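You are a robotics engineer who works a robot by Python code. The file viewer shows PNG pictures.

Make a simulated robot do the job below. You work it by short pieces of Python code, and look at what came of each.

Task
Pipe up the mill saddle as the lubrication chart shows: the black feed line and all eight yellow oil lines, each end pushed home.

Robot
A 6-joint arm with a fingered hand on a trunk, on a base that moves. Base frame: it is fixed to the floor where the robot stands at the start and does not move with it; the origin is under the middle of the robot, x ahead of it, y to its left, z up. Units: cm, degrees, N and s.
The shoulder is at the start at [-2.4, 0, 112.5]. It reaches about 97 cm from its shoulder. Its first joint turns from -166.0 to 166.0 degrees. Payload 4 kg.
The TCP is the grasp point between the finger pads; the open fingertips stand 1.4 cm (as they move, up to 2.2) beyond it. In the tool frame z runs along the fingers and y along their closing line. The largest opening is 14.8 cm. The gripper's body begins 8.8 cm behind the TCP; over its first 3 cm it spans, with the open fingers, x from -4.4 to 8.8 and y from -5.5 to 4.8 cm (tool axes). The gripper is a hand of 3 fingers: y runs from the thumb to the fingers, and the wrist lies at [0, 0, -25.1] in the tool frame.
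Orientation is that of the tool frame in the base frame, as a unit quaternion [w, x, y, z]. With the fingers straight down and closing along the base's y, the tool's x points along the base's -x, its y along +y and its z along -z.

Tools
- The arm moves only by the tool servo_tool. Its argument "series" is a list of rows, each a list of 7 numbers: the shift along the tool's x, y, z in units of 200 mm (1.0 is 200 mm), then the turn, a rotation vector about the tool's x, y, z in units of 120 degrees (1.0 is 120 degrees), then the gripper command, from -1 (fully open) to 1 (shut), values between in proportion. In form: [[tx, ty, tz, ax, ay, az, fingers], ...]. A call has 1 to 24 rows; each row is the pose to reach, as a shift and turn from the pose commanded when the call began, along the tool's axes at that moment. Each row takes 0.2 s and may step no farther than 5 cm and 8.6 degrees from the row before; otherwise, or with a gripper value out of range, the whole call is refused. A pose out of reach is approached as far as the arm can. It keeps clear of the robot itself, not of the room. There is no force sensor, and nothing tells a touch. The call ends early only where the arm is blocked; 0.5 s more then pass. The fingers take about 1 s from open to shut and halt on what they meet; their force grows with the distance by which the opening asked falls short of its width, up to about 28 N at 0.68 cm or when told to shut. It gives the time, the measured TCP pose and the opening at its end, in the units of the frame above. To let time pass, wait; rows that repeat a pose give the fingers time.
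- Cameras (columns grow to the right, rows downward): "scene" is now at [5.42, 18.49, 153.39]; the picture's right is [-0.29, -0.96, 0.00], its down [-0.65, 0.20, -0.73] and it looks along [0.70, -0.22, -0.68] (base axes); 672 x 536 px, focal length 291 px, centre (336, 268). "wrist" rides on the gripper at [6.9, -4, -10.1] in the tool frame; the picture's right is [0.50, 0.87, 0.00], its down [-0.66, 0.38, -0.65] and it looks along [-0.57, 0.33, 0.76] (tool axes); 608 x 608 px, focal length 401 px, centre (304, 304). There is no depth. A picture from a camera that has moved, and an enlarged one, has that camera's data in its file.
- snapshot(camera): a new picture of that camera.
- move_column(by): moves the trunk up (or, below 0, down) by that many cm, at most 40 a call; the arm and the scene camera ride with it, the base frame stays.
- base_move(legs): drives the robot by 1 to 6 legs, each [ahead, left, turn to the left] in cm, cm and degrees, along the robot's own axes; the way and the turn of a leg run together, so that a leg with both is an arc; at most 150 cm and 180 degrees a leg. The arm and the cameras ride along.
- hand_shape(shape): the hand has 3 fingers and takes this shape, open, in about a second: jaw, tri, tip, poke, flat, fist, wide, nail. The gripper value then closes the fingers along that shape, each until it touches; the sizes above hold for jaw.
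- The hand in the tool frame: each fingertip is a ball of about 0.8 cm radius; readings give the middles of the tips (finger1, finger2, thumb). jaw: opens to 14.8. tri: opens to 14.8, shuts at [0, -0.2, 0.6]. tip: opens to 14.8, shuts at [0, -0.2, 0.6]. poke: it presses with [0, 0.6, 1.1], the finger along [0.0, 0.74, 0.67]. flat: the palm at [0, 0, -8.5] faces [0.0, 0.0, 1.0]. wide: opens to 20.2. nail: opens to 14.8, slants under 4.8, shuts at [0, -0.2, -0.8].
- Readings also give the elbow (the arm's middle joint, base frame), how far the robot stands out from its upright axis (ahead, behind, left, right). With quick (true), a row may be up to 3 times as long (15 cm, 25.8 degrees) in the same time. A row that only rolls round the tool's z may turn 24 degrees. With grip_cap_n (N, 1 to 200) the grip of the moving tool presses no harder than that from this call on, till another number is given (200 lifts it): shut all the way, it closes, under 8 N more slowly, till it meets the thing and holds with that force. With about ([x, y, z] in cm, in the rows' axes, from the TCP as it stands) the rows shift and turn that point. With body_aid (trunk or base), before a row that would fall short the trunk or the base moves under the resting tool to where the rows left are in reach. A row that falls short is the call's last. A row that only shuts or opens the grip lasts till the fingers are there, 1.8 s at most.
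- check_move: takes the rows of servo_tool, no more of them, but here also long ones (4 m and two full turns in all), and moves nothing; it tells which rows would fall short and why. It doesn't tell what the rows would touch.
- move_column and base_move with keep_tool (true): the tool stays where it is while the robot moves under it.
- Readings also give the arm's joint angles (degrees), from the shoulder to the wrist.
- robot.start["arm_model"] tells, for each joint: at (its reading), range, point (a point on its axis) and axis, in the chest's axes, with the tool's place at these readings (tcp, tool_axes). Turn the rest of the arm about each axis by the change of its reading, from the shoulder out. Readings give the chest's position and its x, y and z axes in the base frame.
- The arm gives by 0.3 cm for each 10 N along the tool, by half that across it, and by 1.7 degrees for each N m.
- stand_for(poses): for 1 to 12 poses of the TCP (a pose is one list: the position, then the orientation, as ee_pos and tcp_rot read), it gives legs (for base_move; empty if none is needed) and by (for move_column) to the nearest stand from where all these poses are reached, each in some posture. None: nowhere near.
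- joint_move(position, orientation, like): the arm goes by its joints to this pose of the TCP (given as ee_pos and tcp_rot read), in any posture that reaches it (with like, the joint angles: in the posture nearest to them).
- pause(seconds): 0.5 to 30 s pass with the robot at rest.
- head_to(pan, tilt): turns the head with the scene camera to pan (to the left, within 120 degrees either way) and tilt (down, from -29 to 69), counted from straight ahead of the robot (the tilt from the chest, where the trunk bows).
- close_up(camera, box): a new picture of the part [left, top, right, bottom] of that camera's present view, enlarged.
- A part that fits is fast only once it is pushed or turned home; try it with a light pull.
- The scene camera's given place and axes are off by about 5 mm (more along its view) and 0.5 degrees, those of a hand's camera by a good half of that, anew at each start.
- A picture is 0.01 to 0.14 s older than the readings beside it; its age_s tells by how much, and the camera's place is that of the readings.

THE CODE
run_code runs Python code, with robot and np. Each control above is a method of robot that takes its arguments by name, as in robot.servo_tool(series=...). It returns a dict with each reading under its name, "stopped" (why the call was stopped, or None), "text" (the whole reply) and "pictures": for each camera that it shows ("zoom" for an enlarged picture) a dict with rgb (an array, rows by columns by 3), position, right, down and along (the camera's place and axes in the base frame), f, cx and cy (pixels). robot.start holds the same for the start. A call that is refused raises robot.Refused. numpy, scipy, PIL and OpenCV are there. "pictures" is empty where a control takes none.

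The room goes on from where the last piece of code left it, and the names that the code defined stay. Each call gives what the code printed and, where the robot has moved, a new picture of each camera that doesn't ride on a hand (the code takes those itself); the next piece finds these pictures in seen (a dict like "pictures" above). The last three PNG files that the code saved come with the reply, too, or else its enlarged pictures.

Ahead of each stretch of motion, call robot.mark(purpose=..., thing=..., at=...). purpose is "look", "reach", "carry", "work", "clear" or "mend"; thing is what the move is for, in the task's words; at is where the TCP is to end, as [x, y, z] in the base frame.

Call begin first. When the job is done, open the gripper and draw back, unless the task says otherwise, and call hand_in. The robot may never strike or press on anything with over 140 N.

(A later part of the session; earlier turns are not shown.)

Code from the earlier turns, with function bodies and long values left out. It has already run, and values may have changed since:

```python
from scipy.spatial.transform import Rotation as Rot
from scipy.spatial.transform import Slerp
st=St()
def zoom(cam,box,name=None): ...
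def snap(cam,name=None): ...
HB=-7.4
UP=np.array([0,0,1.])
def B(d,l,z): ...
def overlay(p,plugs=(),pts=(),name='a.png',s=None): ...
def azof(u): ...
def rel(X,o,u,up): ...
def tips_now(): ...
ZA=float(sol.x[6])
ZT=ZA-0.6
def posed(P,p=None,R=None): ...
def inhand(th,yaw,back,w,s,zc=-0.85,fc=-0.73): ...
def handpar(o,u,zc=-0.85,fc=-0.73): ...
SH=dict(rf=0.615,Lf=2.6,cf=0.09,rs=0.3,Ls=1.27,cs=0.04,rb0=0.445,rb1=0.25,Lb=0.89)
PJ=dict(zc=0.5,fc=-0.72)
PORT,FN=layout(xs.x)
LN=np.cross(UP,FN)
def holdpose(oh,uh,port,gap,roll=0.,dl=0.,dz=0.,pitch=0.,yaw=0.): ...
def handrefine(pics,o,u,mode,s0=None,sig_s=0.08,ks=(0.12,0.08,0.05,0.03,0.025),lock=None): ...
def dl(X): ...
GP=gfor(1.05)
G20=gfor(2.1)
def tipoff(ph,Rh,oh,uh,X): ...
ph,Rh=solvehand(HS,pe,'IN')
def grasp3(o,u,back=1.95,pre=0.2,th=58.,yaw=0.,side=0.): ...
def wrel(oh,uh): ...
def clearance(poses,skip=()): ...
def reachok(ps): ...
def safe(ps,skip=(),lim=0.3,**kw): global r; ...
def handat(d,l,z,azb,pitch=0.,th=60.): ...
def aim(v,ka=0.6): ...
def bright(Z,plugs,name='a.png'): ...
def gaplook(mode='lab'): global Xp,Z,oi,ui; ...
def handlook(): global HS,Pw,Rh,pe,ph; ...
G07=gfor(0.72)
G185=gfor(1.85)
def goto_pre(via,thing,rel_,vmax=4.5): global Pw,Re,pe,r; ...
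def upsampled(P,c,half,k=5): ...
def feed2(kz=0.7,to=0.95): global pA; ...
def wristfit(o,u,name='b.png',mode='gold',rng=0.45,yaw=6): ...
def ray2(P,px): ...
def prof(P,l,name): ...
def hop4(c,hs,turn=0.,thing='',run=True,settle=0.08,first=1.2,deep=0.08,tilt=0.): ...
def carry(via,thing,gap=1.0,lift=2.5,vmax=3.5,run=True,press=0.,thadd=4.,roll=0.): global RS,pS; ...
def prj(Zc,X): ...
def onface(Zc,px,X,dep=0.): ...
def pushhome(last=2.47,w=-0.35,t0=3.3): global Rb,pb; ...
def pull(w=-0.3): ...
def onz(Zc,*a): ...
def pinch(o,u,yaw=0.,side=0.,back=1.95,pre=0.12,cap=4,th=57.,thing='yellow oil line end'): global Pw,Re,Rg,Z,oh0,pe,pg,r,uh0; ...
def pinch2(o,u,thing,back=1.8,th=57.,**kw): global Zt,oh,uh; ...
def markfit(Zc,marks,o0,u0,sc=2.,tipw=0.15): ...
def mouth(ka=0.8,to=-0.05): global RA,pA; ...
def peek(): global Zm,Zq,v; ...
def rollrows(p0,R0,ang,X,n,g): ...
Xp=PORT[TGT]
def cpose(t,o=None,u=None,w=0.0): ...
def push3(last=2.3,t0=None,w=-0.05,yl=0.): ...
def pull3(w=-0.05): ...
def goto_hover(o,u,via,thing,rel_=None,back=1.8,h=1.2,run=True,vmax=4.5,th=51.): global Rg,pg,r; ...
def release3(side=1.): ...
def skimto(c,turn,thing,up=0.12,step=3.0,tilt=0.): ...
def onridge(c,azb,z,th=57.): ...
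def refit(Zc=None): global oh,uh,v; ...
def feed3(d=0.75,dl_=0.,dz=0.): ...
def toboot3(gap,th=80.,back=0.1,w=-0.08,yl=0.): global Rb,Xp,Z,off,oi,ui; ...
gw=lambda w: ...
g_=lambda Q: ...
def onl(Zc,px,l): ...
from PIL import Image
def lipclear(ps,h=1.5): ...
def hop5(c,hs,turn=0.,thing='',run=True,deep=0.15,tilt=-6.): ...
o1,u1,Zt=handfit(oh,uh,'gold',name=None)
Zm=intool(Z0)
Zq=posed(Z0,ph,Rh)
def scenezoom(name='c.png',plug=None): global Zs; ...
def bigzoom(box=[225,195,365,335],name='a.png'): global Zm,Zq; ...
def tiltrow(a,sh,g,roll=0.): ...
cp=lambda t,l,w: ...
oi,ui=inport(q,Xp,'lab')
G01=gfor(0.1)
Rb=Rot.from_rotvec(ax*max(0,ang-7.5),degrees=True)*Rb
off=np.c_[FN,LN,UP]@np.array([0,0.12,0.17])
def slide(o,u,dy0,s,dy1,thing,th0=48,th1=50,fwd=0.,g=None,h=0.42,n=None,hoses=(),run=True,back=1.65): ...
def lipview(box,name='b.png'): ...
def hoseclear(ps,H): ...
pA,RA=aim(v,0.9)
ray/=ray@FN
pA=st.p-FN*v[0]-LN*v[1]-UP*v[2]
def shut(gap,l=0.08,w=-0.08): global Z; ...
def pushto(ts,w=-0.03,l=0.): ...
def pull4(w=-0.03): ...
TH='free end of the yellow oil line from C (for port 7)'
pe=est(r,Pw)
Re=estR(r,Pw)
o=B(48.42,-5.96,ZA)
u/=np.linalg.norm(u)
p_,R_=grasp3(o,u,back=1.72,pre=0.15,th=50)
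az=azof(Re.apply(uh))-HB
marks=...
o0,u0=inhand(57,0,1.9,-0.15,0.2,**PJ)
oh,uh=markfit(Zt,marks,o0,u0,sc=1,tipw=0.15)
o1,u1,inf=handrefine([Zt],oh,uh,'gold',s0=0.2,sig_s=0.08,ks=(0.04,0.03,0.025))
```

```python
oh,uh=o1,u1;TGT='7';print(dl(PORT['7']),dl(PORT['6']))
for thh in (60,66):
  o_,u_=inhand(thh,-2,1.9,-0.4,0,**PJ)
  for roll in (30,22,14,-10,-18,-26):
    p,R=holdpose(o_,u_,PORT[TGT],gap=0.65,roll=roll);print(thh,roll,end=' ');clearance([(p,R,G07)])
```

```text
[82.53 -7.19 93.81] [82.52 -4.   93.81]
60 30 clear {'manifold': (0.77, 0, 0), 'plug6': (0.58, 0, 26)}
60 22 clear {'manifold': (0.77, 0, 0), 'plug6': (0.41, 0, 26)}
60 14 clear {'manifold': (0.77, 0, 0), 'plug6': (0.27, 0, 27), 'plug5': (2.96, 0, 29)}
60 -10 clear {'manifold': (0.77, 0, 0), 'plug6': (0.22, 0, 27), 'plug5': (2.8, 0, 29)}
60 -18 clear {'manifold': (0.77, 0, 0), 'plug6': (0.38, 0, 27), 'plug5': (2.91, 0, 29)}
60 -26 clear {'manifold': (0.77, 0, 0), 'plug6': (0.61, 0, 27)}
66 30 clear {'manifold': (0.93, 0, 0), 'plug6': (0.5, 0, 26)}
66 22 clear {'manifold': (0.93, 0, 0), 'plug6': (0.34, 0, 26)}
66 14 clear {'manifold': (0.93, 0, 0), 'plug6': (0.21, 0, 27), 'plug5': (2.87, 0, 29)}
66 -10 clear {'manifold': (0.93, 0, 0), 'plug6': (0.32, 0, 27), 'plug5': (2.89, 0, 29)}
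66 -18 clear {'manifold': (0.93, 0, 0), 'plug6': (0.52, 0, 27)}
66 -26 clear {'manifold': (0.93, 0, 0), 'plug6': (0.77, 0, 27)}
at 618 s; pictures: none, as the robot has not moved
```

```python
via=[handat(53,-3,ZT+8,-68,th=58),handat(66,-5,ZT+9.5,-22,th=62)]
ps=carry(via,TH,roll=-30,thadd=7,run=False)
assert reachok(ps)
carry(via,TH,roll=-30,thadd=7);bigzoom([228,190,368,330],name='b.png')
```

```text
[[-24.0, 32.0, 137.0, 120.0, -61.0, 59.0], [-25.0, 26.0, 138.0, 112.0, -63.0, 52.0], [-22.0, 22.0, 140.0, 92.0, -61.0, 48.0], [-14.0, 21.0, 144.0, 61.0, -58.0, 51.0], [0.0, 21.0, 144.0, 26.0, -54.0, 56.0], [5.0, 28.0, 137.0, 14.0, -58.0, 43.0], [9.0, 35.0, 128.0, 3.0, -59.0, 28.0]] 12.4
BAD 8 [-14.  21. 144.  61. -58.  51.] 0.0
BAD 9 [ -9.  20. 145.  50. -57.  53.] 0.0
BAD 10 [ -5.  20. 144.  38. -56.  54.] 0.0
rows 20 max joint step 12.4 end [  8.  38. 123.   4. -56.  28.]
False
clear {'plug6': (1.42, 19, 24), 'manifold': (2.47, 19, 0)}
BAD 8 [-14.  21. 144.  61. -58.  51.] 0.0
BAD 9 [ -9.  20. 145.  50. -57.  53.] 0.0
BAD 10 [ -5.  20. 144.  38. -56.  54.] 0.0
rows 20 max joint step 12.4 end [  8.  38. 123.   4. -56.  28.]
Traceback (most recent call last):
  File "code512", line 3, in <module>
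    assert reachok(ps)
           ~~~~~~~^^^^
AssertionError
at 618 s; pictures: none, as the robot has not moved
```

```python
via=[handat(56,-3,ZT+7.5,-76,th=58),handat(69,-5,ZT+9.5,-28,th=62)]
ps=carry(via,TH,roll=-30,thadd=7,run=False)
assert reachok(ps)
carry(via,TH,roll=-30,thadd=7);bigzoom([228,190,368,330],name='b.png')
```

```text
[[-24.0, 32.0, 137.0, 120.0, -61.0, 59.0], [-23.0, 28.0, 134.0, 115.0, -64.0, 49.0], [-20.0, 26.0, 130.0, 99.0, -62.0, 42.0], [-14.0, 24.0, 135.0, 70.0, -56.0, 45.0], [-2.0, 23.0, 136.0, 35.0, -52.0, 51.0], [3.0, 29.0, 134.0, 19.0, -57.0, 41.0], [9.0, 35.0, 128.0, 3.0, -59.0, 28.0]] 12.0
rows 20 max joint step 12.0 end [  8.  38. 123.   4. -56.  28.]
True
clear {'plug6': (1.42, 19, 24), 'manifold': (2.47, 19, 0)}
rows 20 max joint step 12.0 end [  8.  38. 123.   4. -56.  28.]
[[-24.0, 32.0, 137.0, 120.0, -61.0, 59.0], [-23.0, 28.0, 134.0, 115.0, -64.0, 49.0], [-20.0, 26.0, 130.0, 99.0, -62.0, 42.0], [-14.0, 24.0, 135.0, 70.0, -56.0, 45.0], [-2.0, 23.0, 136.0, 35.0, -52.0, 51.0], [3.0, 29.0, 134.0, 19.0, -57.0, 41.0], [9.0, 35.0, 128.0, 3.0, -59.0, 28.0]] 12.0
rows 20 max joint step 12.0 end [  8.  38. 123.   4. -56.  28.]
clear {'plug6': (1.42, 19, 24), 'manifold': (2.47, 19, 0)}
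t 622.4 pos [76.77, -16.62, 94.01] w 1.15 tips [[0.89, 0.52, 0.39], [-1.25, 1.03, 0.58], [0.04, -1.2, 0.53]] j [8.1, 37.7, 0.0, 122.3, 4.7, -56.0, 27.6] stop None
  err [ 0.1   0.2  -0.18] [ 0.02 -0.05 -0.12]
[('7', np.float64(0.95))]
dp [ 0.02  0.03 -0.03] dr [0.   0.01 0.01] res [-0.0, -0.0]
s0 0.18 th,yaw,back,w,s [57.19 -1.67  2.06 -0.05  0.19] {'good': 85, 'spigot': 30, 'of': 103} [85, 78, 68, 65, 61, 31]
tip: depth -0.79 left 0.31 up 0.03 yaw 6.3 pitch 5.8
lag [ 0.08  0.1  -0.08] width 1.15
bore px [[935. 189.]] tip px [[887. 245.]]
at 623 s; pictures: scene, a.png, b.png
```

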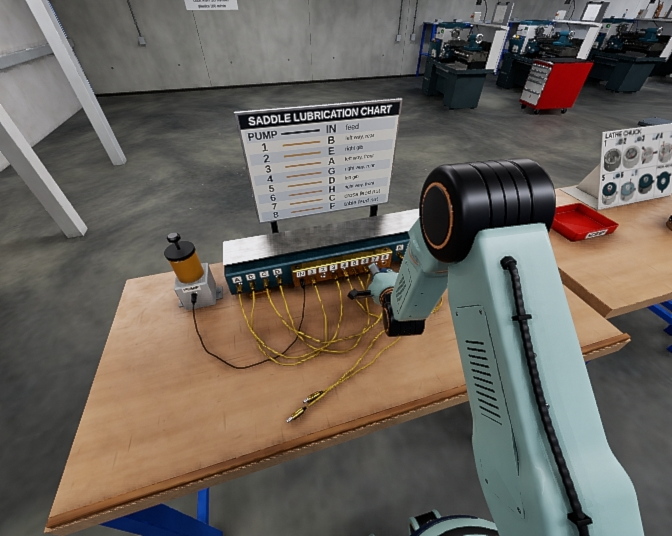

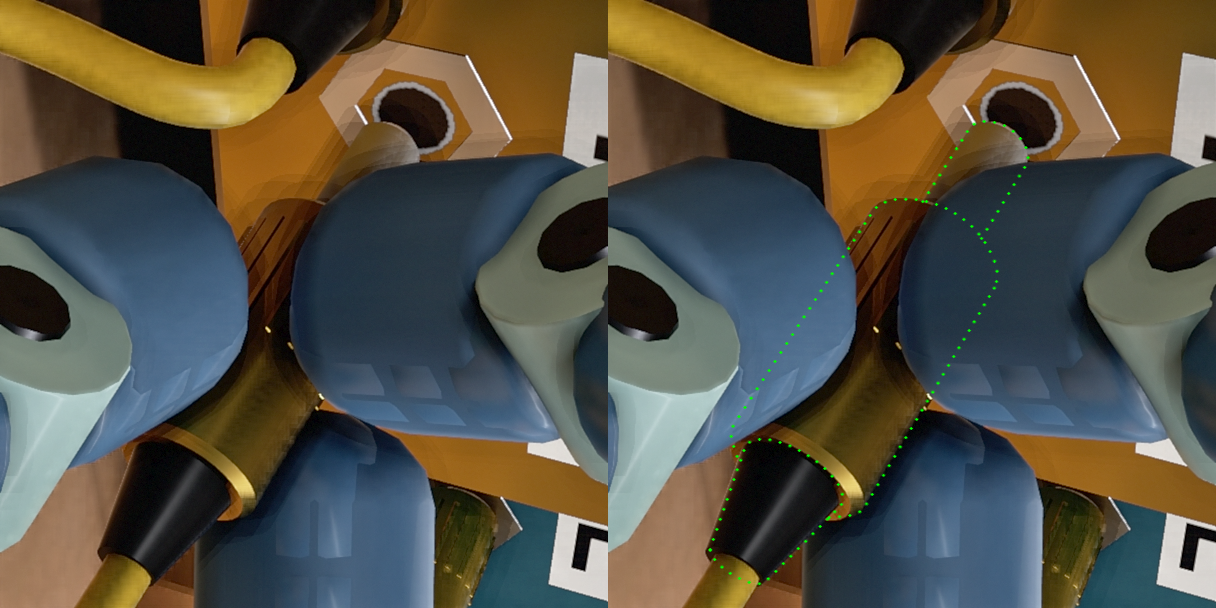

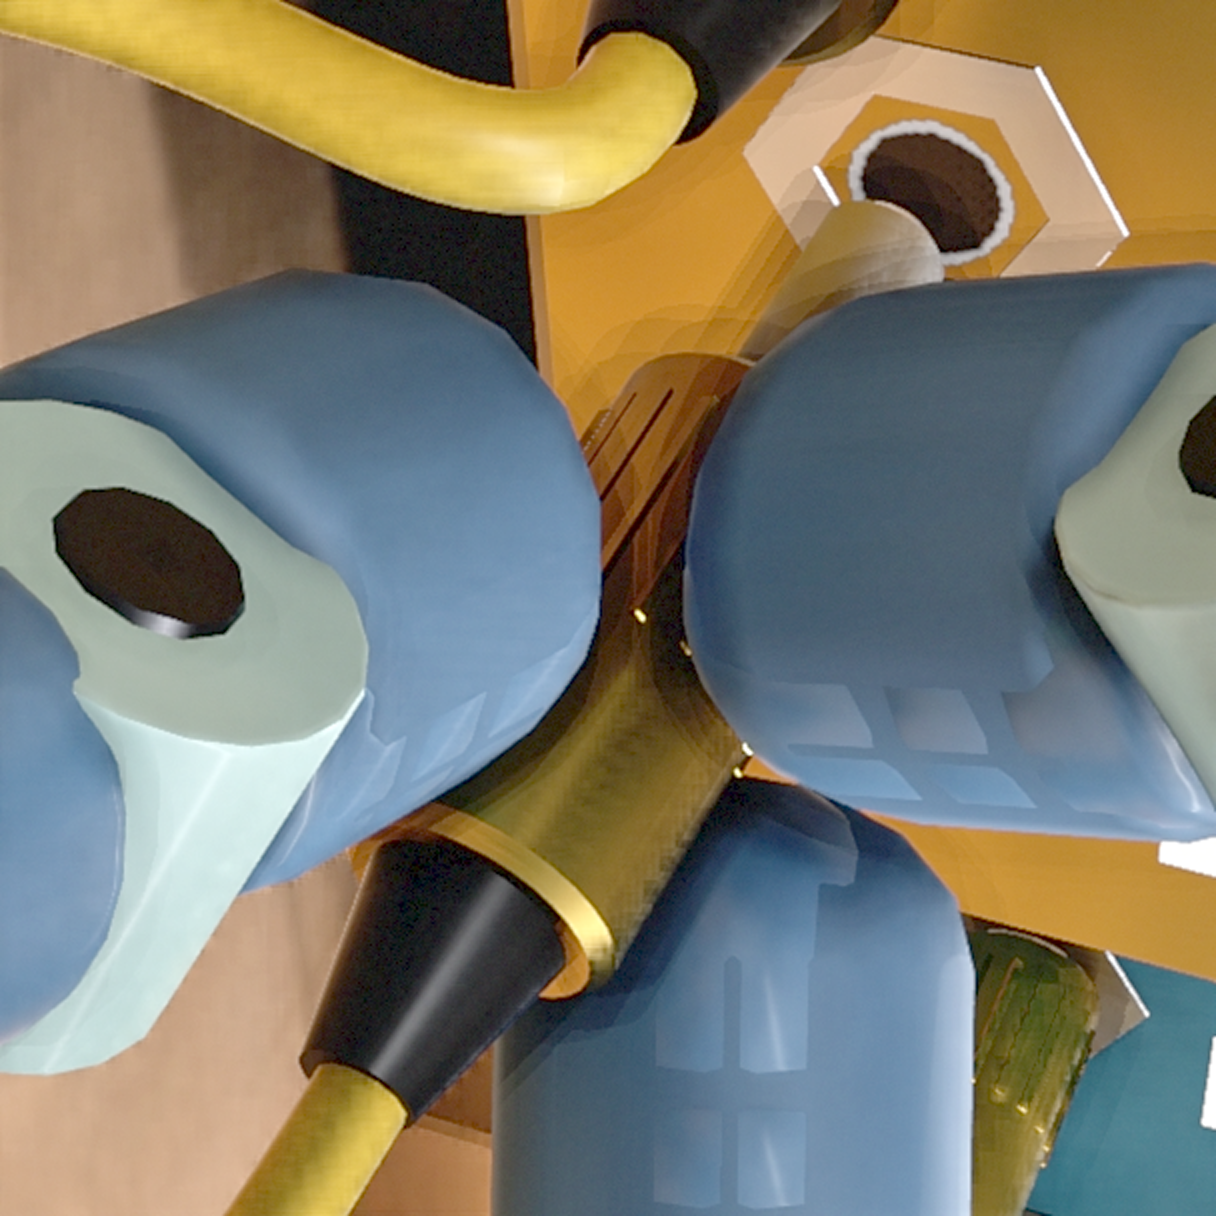

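```python
marks={0:[(737,350),(775,295),(812,238),(838,207),(862,200),(895,207),(925,232),(942,265)],
1:[(620,392),(645,363),(685,352),(730,359),(349,852),(356,880),(545,999),(585,995),(610,975),(660,893),(715,800)],
2:[(300,1066),(325,990),(360,882),(412,1121),(465,1070),(535,1000)]}
oh,uh=markfit(Zm,marks,oh,uh,sc=2,tipw=0.3);v=tipoff(ph,Rh,oh,uh,PORT[TGT]);wrel(oh,uh);print(tips_now().round(2))
bright(Zm,[(oh,uh)]);Pw=snap('wrist');Image.fromarray(np.asarray(Pw['rgb']).astype(np.uint8)).save('b.png')
```

```text
[57.46 -1.15  1.96 -0.15  0.09] [0.3, -0.4, -0.5, -0.8, 0.1, 0.5, -0.1, -0.2, 0.5, 0.8, 0.8, -0.4, -0.7, 0.3, 0.8, 1.1, -0.4, -0.2, -0.4, -0.2, -1.0, -0.1, -0.5, -0.1, -0.1, 0.6, 0.2, -0.4]
tip: depth -0.91 left 0.40 up 0.06 yaw 5.8 pitch 5.9
tips rel plug [[-1.01, 0.1, 1.42], [-1.62, -1.3, 0.01], [-1.79, 1.11, 0.01]]
[[ 0.97  0.56  0.46]
 [-1.04  1.    0.74]
 [ 0.08 -1.13  0.53]]
at 623 s; pictures: scene, a.png, b.png
```

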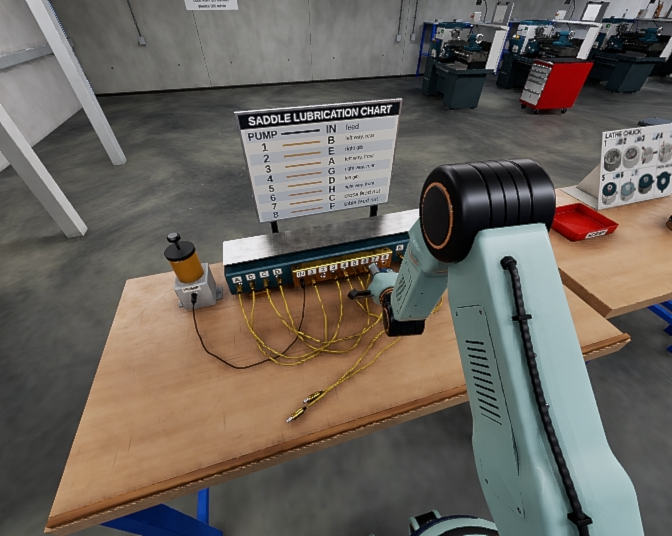

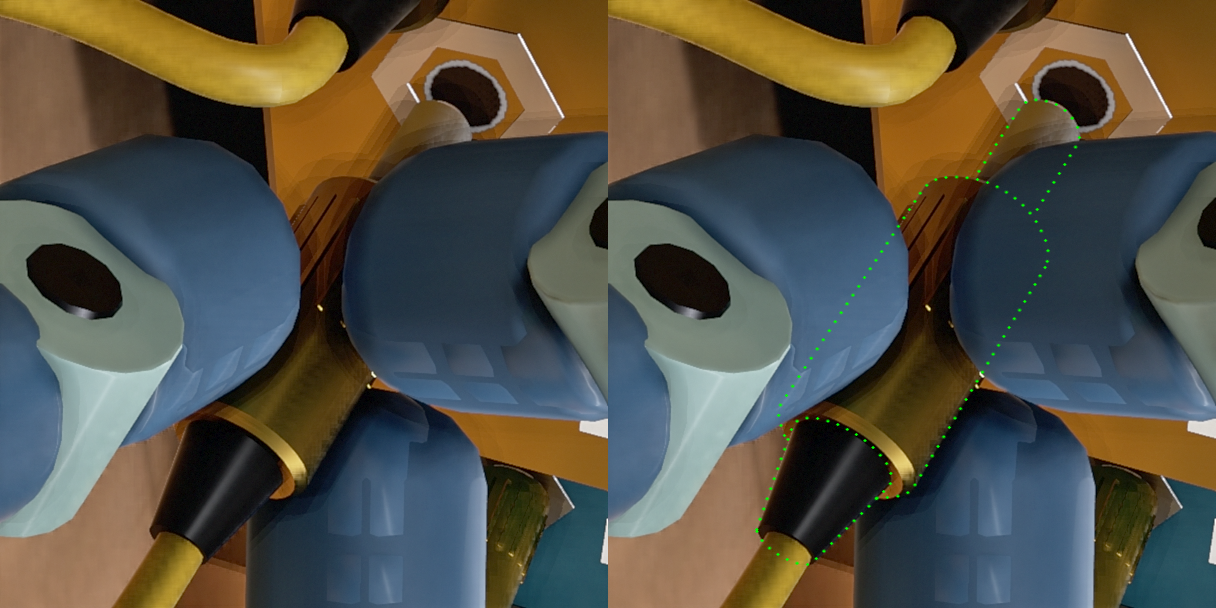

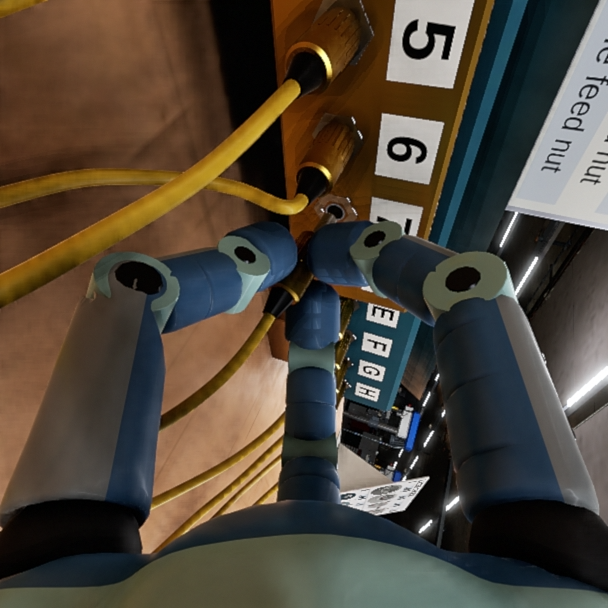

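```python
def toray(ka=0.9,ks=(-0.6,-0.25)):
    global pA,RA,ray,v
    pA,RA=aim(v,ka);cam=RA.apply(st.R.inv().apply(Zq['position']-ph))+pA+(ph-st.p);ray=PORT[TGT]-cam;ray/=ray@FN;print('ray',(ray@np.c_[FN,LN,UP]).round(2))
    robot.mark(purpose='work',thing='yellow oil line end into port '+TGT,at=(pA+FN*0.7).tolist())
    ang=np.degrees((st.R.inv()*RA).magnitude());R1=Slerp([0,1],Rot.concatenate([st.R,RA]))(min(1,8.3/max(ang,1e-3)))
    safe([(pA+ray*k,R1 if i==0 else RA,GP) for i,k in enumerate(ks)],lim=-0.3)
    handlook();v=tipoff(ph,Rh,oh,uh,PORT[TGT]);bigzoom([228,190,368,330])
toray(0.85)
```

```text
ray [ 1.   -1.09 -0.47]
rows 2 max joint step 11.1 end [  5.  35. 120.  15. -47.  22.]
clear {'manifold': (1.66, 1, 0), 'plug6': (0.66, 0, 25)}
t 623.5 pos [77.35, -16.7, 94.59] w 1.06 tips [[0.89, 0.52, 0.39], [-1.1, 1.0, 0.65], [0.0, -1.24, 0.65]] j [5.3, 35.1, 0.0, 119.9, 15.3, -46.6, 21.6] stop None
  err [-0.05  0.05  0.05] [-0.26  0.1   0.09]
dp [0. 0. 0.] dr [0. 0. 0.] res []
[] lag [-0.04 -0.03  0.11] width 1.06
tip: depth -0.38 left 0.15 up 0.30 yaw 0.9 pitch 0.9
bore px [[858. 196.]] tip px [[885. 246.]]
at 623 s; pictures: scene, a.png
```

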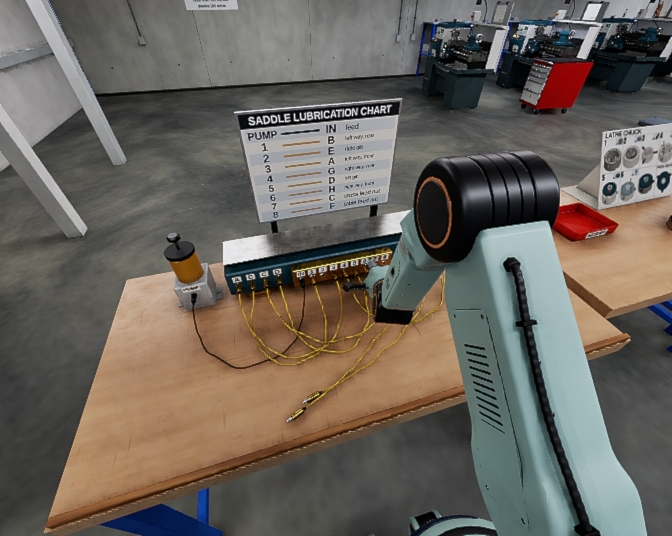

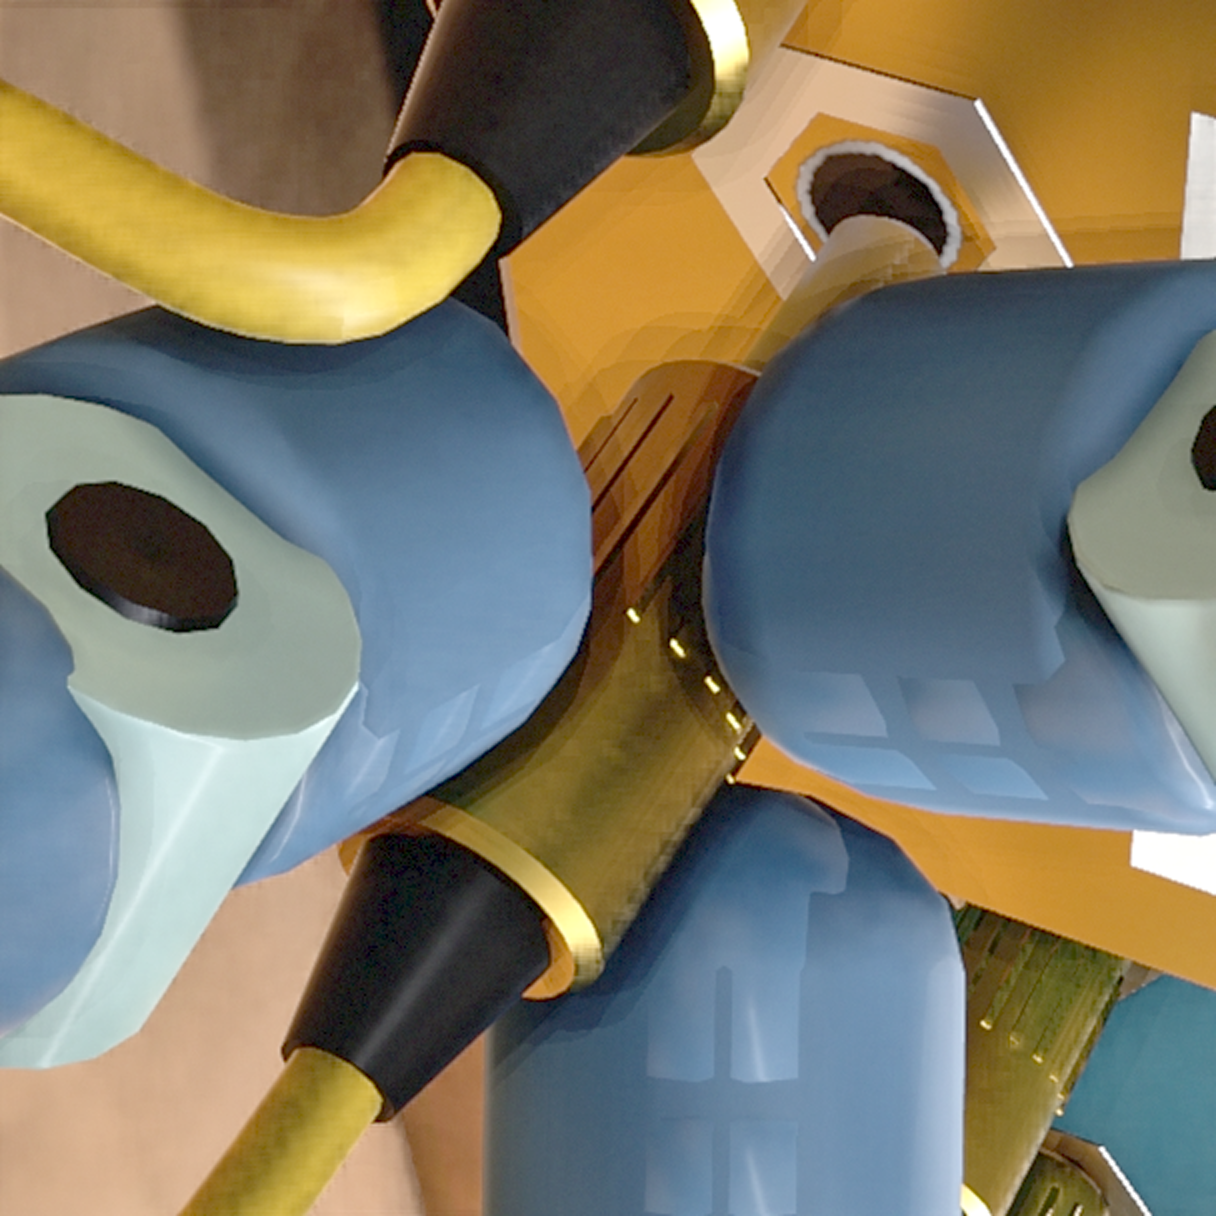

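```python
def fixph(px):
    """shift the hand estimate across the line of sight so that the bore falls on px (1216-px picture)"""
    global ph,Zq
    X=PORT[TGT];z=(X-Zq['position'])@Zq['along'];d=(np.array(px)/2-prj(Zq,X)[0])*z/Zq['f'];s=np.array(Zq['right'])*d[0]+np.array(Zq['down'])*d[1]
    ph=ph-s;Zq=dict(Zq);Zq['position']=Zq['position']-s;print('ph shift',(-s@np.c_[FN,LN,UP]).round(2))
fixph((879,208))
marks={0:[(745,360),(782,304),(816,256),(840,224),(865,215),(898,221),(926,243),(943,270)],
1:[(620,400),(645,372),(685,361),(730,367),(339,846),(346,872),(530,999),(570,993),(597,975),(650,893),(708,803)],
2:[(282,1052),(310,975),(350,875),(388,1119),(445,1068),(520,998)]}
oh,uh=markfit(Zm,marks,oh,uh,sc=2,tipw=0.3);v=tipoff(ph,Rh,oh,uh,PORT[TGT]);wrel(oh,uh);print('tip px',(prj(Zm,oh+uh*SH['Ls'])*2).round(0))
ray=PORT[TGT]-Zq['position'];ray/=ray@FN;print((ray@np.c_[FN,LN,UP]).round(2),'off ray',(v[1:3]-v[0]*(ray@np.c_[LN,UP])).round(2))
```

```text
ph shift [-0.    0.04 -0.1 ]
[56.97  0.55  1.96 -0.11  0.09] [-0.7, -0.2, -0.3, -0.3, 0.3, 0.6, -0.2, -0.5, 1.0, 0.8, 0.3, -0.5, -0.6, -0.1, 1.1, 0.4, -0.2, -0.2, -0.2, 0.0, -0.0, -0.4, -0.4, -0.0, -0.1, 0.9, 0.3, -0.4]
tip: depth -0.38 left 0.09 up 0.23 yaw -0.3 pitch 2.2
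tips rel plug [[-1.01, 0.09, 1.5], [-1.68, -1.31, 0.13], [-1.8, 1.13, -0.06]]
tip px [[892. 263.]]
[ 1.   -1.07 -0.47] off ray [-0.31  0.06]
at 623 s; pictures: scene
```

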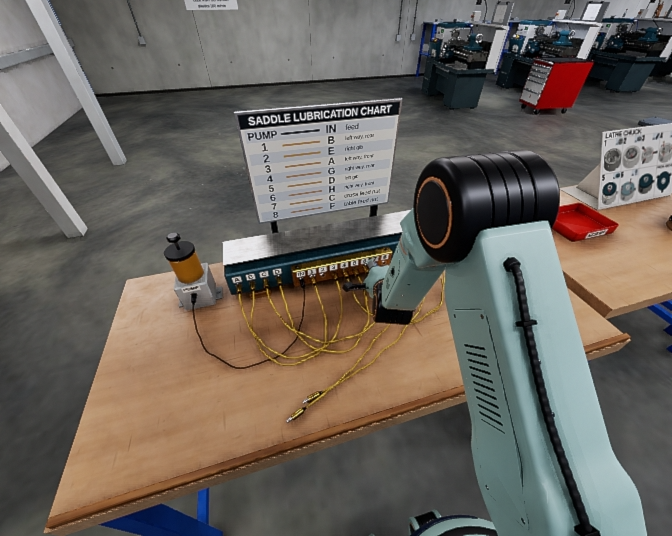

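```python
pA=st.p-FN*v[0]-LN*v[1]-UP*v[2]
safe([(pA+FN*a+LN*b+UP*c,RA,GP) for a,b,c in ((-0.16,0.13,0.05),(0.08,0.0,-0.02))],lim=-0.3)
handlook();v=tipoff(ph,Rh,oh,uh,PORT[TGT]);bigzoom([228,190,368,330])
```

```text
rows 2 max joint step 0.5 end [  5.  36. 119.  15. -46.  22.]
clear {'manifold': (1.2, 1, 0), 'plug6': (0.78, 1, 26)}
t 624.4 pos [77.79, -16.8, 94.26] w 1.01 tips [[0.89, 0.52, 0.39], [-1.1, 1.0, 0.65], [0.0, -1.24, 0.65]] j [5.3, 35.7, 0.0, 118.9, 15.3, -46.1, 21.4] stop None
  err [-0.05  0.1  -0.02] [-0.26  0.1   0.09]
dp [0. 0. 0.] dr [0. 0. 0.] res []
[] lag [-0.04  0.05  0.08] width 1.01
tip: depth 0.09 left 0.04 up 0.05 yaw -0.3 pitch 2.2
bore px [[874. 280.]] tip px [[892. 263.]]
at 624 s; pictures: scene, a.png
```

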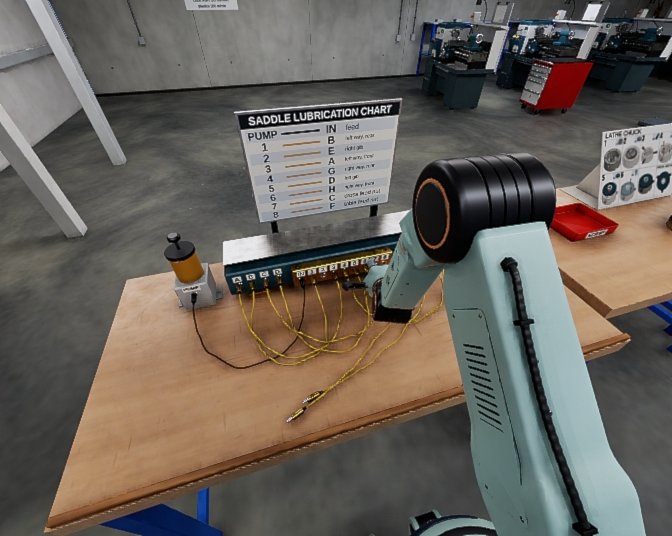

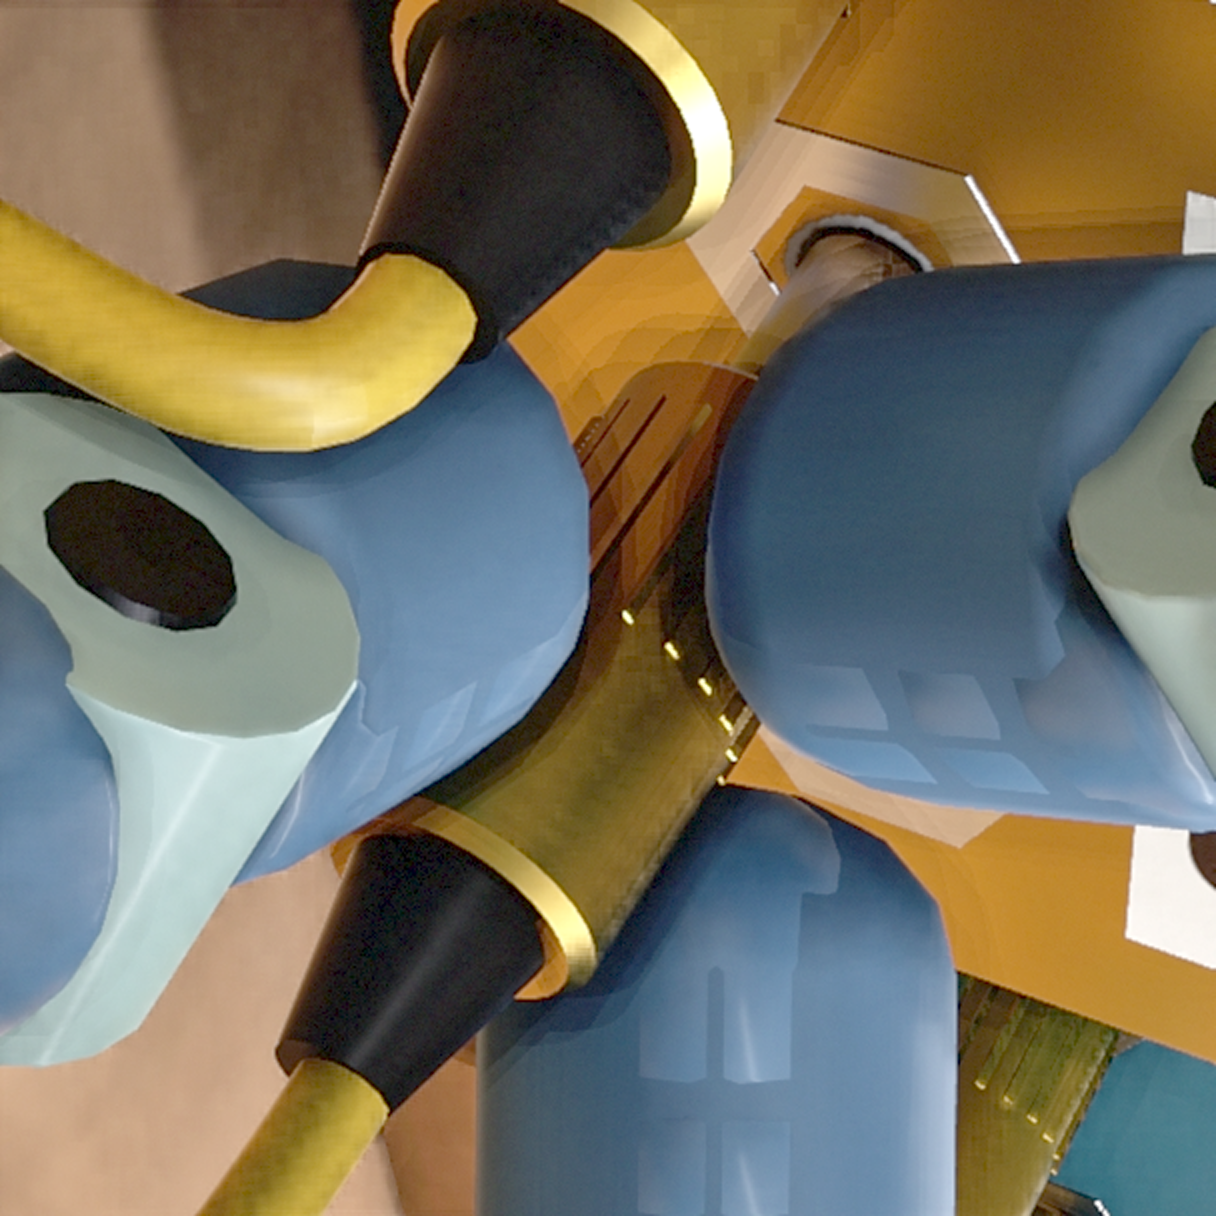

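```python
p0=st.p.copy();safe([(p0+FN*0.2,RA,G07),(p0+FN*0.45,RA,G07),(p0+FN*0.66,RA,G07)],lim=-0.5,grip_cap_n=7);handlook();gaplook()
```

```text
rows 3 max joint step 0.5 end [  5.  36. 118.  16. -45.  21.]
clear {'manifold': (0.62, 2, 0), 'plug6': (0.49, 2, 27), 'plug5': (2.97, 2, 29)}
t 625.4 pos [78.54, -16.82, 94.46] w 1.09 tips [[0.8, 0.45, 0.3], [-0.99, 0.86, 0.7], [0.0, -1.12, 0.57]] j [5.2, 36.3, 0.0, 117.4, 15.7, -45.3, 21.0] stop None
  err [0.04 0.16 0.18] [-0.26  0.1   0.09]
dp [0. 0. 0.] dr [0. 0. 0.] res []
[] lag [0.06 0.08 0.13] width 1.09
gap 0.95 sag 8.0 yaw 3.6 {'n': 183, 'good': 45, 'rms': 0.005890865681620055} 0.231
tips [[-0.49, 1.04, 1.32], [-1.03, -0.7, 0.99], [-1.22, 1.21, -0.2]]
at 625 s; pictures: scene, a.png
```

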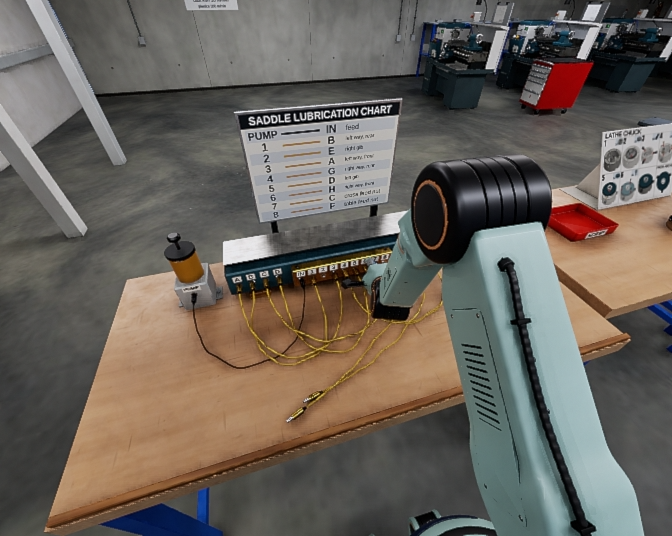

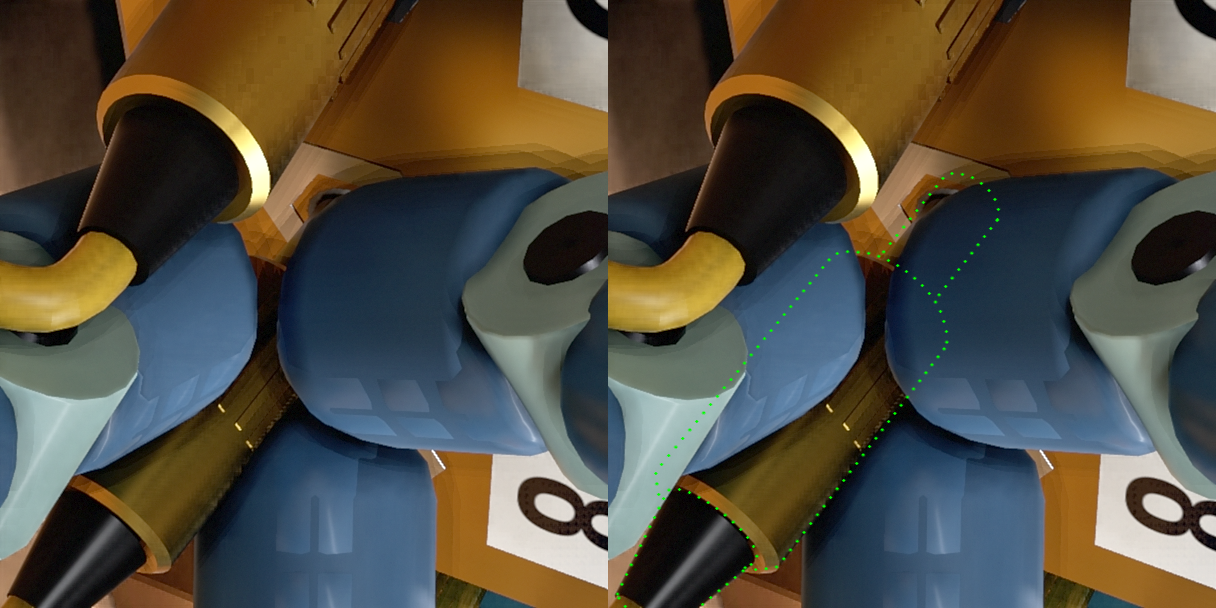

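```python
toboot3(1.25,w=-0.38,yl=-0.15,back=0.0);qs=scenezoom(plug=(oi,ui))
```

```text
rows 3 max joint step 13.5 end [ 11.  43. 124.  -2. -70.  31.]
clear {'manifold': (0.33, 0, 0), 'plug6': (0.61, 0, 26), 'plug5': (2.93, 0, 29)}
t 626.9 pos [75.99, -17.12, 93.5] w 1.73 tips [[1.44, 0.89, 0.58], [-1.49, 0.89, 0.62], [0.0, -1.73, 0.64]] j [11.0, 42.9, 0.0, 123.4, -2.3, -70.0, 31.0] stop None
  err [0.18 0.11 0.01] [ 0.01  0.   -0.11]
dp [0. 0. 0.] dr [0. 0. 0.] res []
[] lag [0.17 0.06 0.09] width 1.73
gap 1.06 sag 9.2 yaw 0.8 {'n': 169, 'good': 66, 'rms': 0.007880529476817744} 0.458
[[-3.84, 0.62, 1.08], [-4.54, -1.78, -0.32], [-4.56, 0.73, -1.72]] [[-4.43 -0.14 -0.36]]
bore px [[212. 150.]] axes [[-60.0, -101.0], [-148.0, 31.0], [14.0, -119.0]]
at 627 s; pictures: scene, a.png, c.png
```

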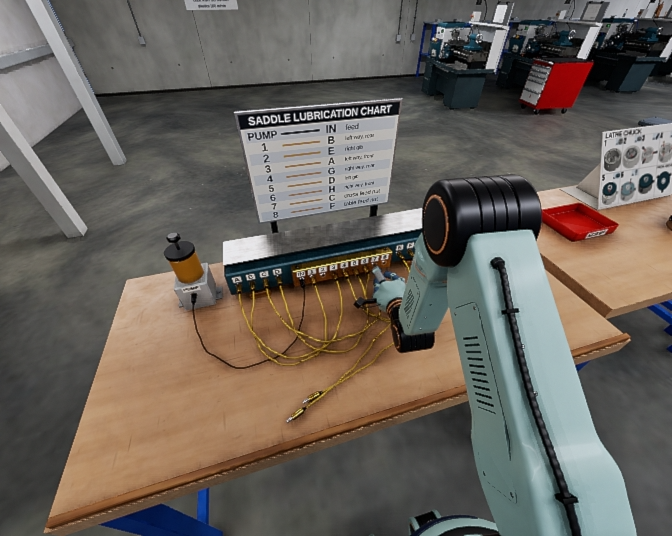

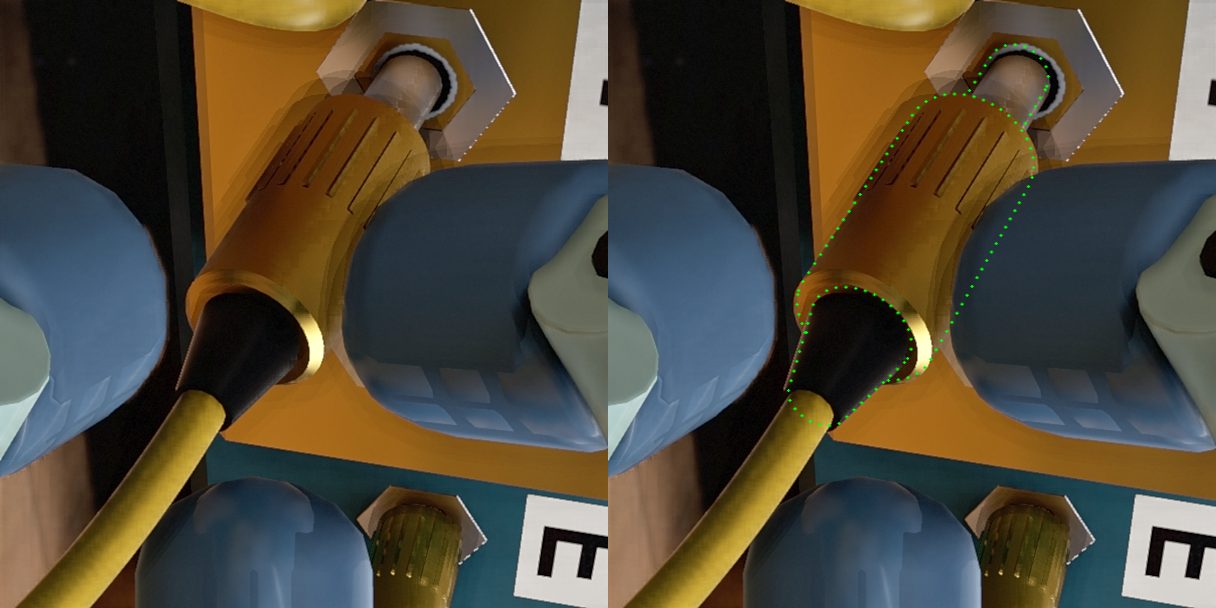

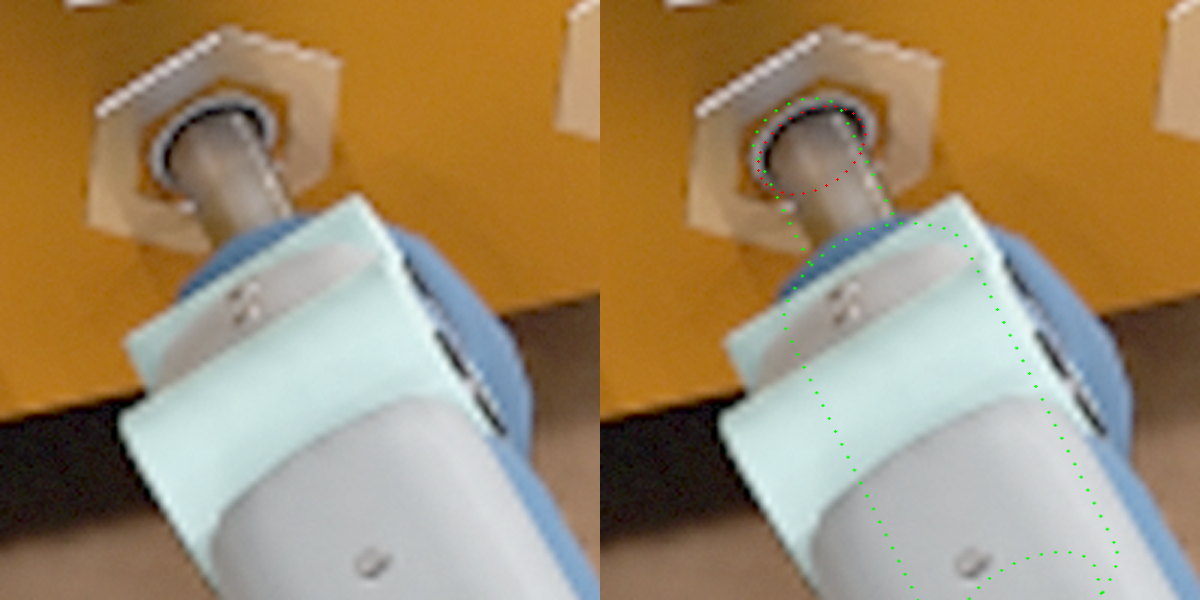

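```python
robot.mark(purpose='work',thing='yellow oil line end in port 7 (level it and push home)',at=cpose(2.3,w=0).tolist())
p=cpose(4.72,w=-0.68)-LN*0.06
safe([(p,Rb,G185),(p,Rb,G01),(p,Rb,G01)],grip_cap_n=7,lim=-0.5);t=tips_now();print(np.linalg.norm(t[:,:2],axis=1).round(2))
safe([(cpose(4.68,w=-0.35)-LN*0.03,Rb,G01),(cpose(4.55,w=-0.05),Rb,G01),(cpose(4.3,w=-0.03),Rb,G01)],lim=-0.5)
handlook();Z=posed(zoom('wrist',[245,175,385,315],None),ph,Rh);bright(Z,[(Xp-FN*0.8,FN)]);print(rel(ph+Rh.apply(tips_now()),Xp,FN,UP).round(2).tolist());qs=scenezoom(plug=(Xp-FN*0.8,FN))
```

```text
rows 3 max joint step 0.8 end [ 11.  43. 124.  -2. -71.  31.]
clear {'plug6': (1.63, 0, 0)}
t 628.1 pos [75.76, -16.95, 93.22] w 0.01 tips [[0.76, 0.45, 0.73], [-0.81, 0.61, 0.78], [0.04, -0.68, 0.86]] j [10.8, 43.4, 0.0, 123.6, -2.1, -70.7, 30.8] stop None
  err [0.06 0.17 0.01] [-0.14 -0.13 -0.  ]
[1.01 0.99 0.67]
rows 3 max joint step 0.5 end [ 11.  43. 123.  -2. -70.  31.]
clear {'plug6': (1.87, 2, 1)}
t 629.1 pos [76.03, -17.07, 93.92] w 0.01 tips [[0.63, 0.36, 0.63], [-0.65, 0.57, 0.67], [0.04, -0.62, 0.62]] j [10.9, 42.3, 0.0, 123.5, -2.2, -69.5, 30.9] stop None
  err [-0.1   0.04  0.06] [ 0.03 -0.06  0.11]
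dp [0. 0. 0.] dr [0. 0. 0.] res []
[] lag [-0.16 -0.    0.22] width 0.01
[[-4.13, 0.26, 0.81], [-4.29, -0.87, 0.41], [-4.33, 0.24, -0.39]]
bore px [[211. 153.]] axes [[-59.0, -101.0], [-148.0, 31.0], [14.0, -119.0]]
at 629 s; pictures: scene, a.png, c.png
```

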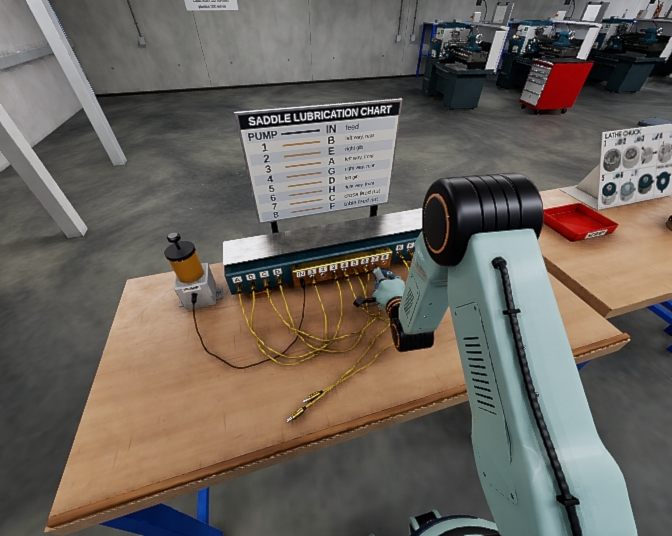

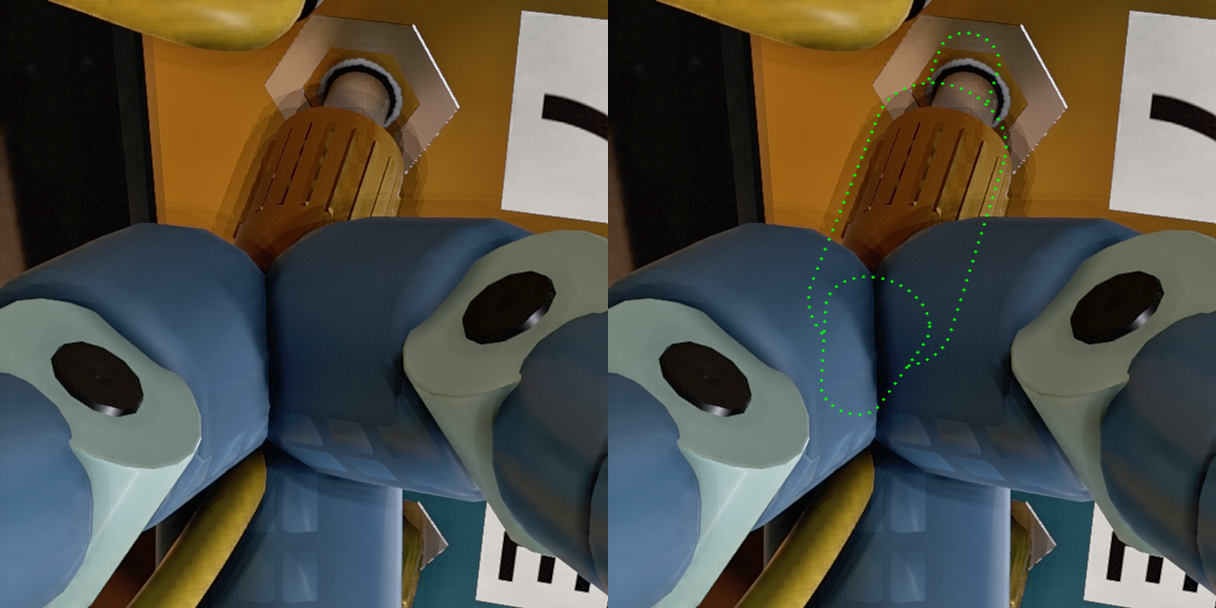

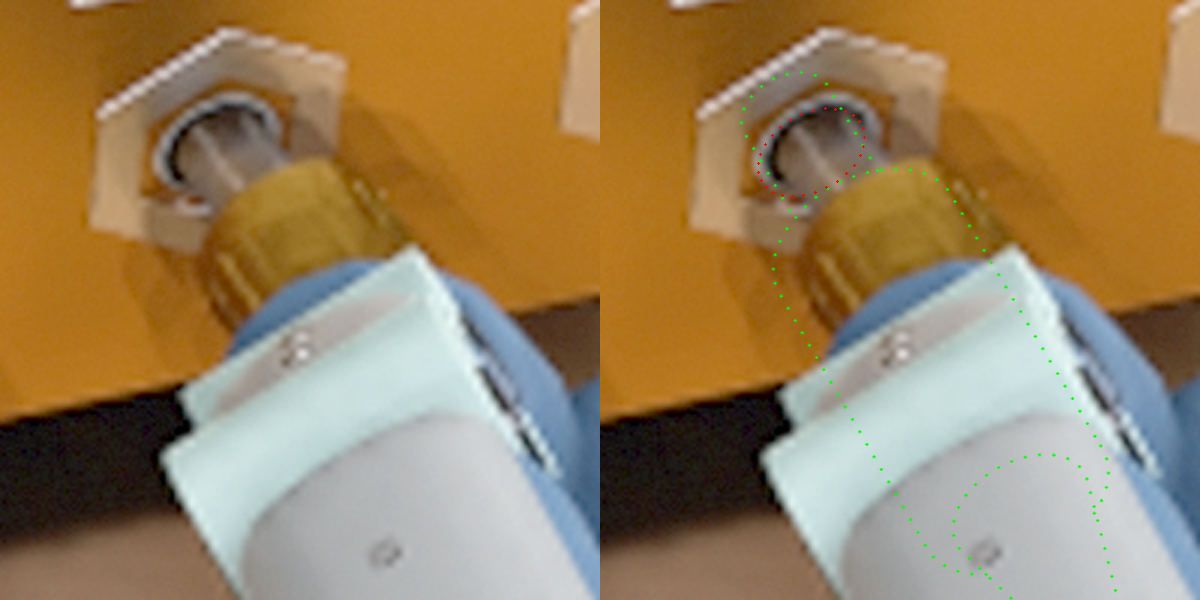

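```python
off=off+UP*0.3-LN*0.15
safe([(cpose(4.32,w=-0.08),Rb,G01),(cpose(4.1,w=-0.05),Rb,G01),(cpose(3.8,w=-0.03),Rb,G01)],lim=-0.5)
handlook();Z=posed(zoom('wrist',[245,175,385,315],None),ph,Rh);bright(Z,[(Xp-FN*0.6,FN)]);print(rel(ph+Rh.apply(tips_now()),Xp,FN,UP).round(2).tolist());qs=scenezoom(plug=(Xp-FN*0.6,FN))
```

```text
rows 3 max joint step 0.9 end [ 11.  43. 122.  -2. -69.  31.]
clear {'plug6': (1.46, 2, 1), 'manifold': (2.75, 2, 0)}
t 630.1 pos [76.22, -16.95, 93.69] w 0.01 tips [[0.73, 0.38, 0.72], [-0.65, 0.57, 0.67], [0.04, -0.62, 0.62]] j [10.5, 43.0, 0.0, 122.8, -1.7, -69.6, 30.8] stop None
  err [-0.42  0.08  0.13] [-0.06 -0.09  0.05]
dp [0. 0. 0.] dr [0. 0. 0.] res []
[] lag [-0.42 -0.04  0.12] width 0.01
[[-3.83, 0.5, 0.4], [-4.07, -0.74, 0.0], [-4.11, 0.36, -0.8]]
bore px [[211. 152.]] axes [[-59.0, -101.0], [-148.0, 31.0], [14.0, -119.0]]
at 630 s; pictures: scene, a.png, c.png
```

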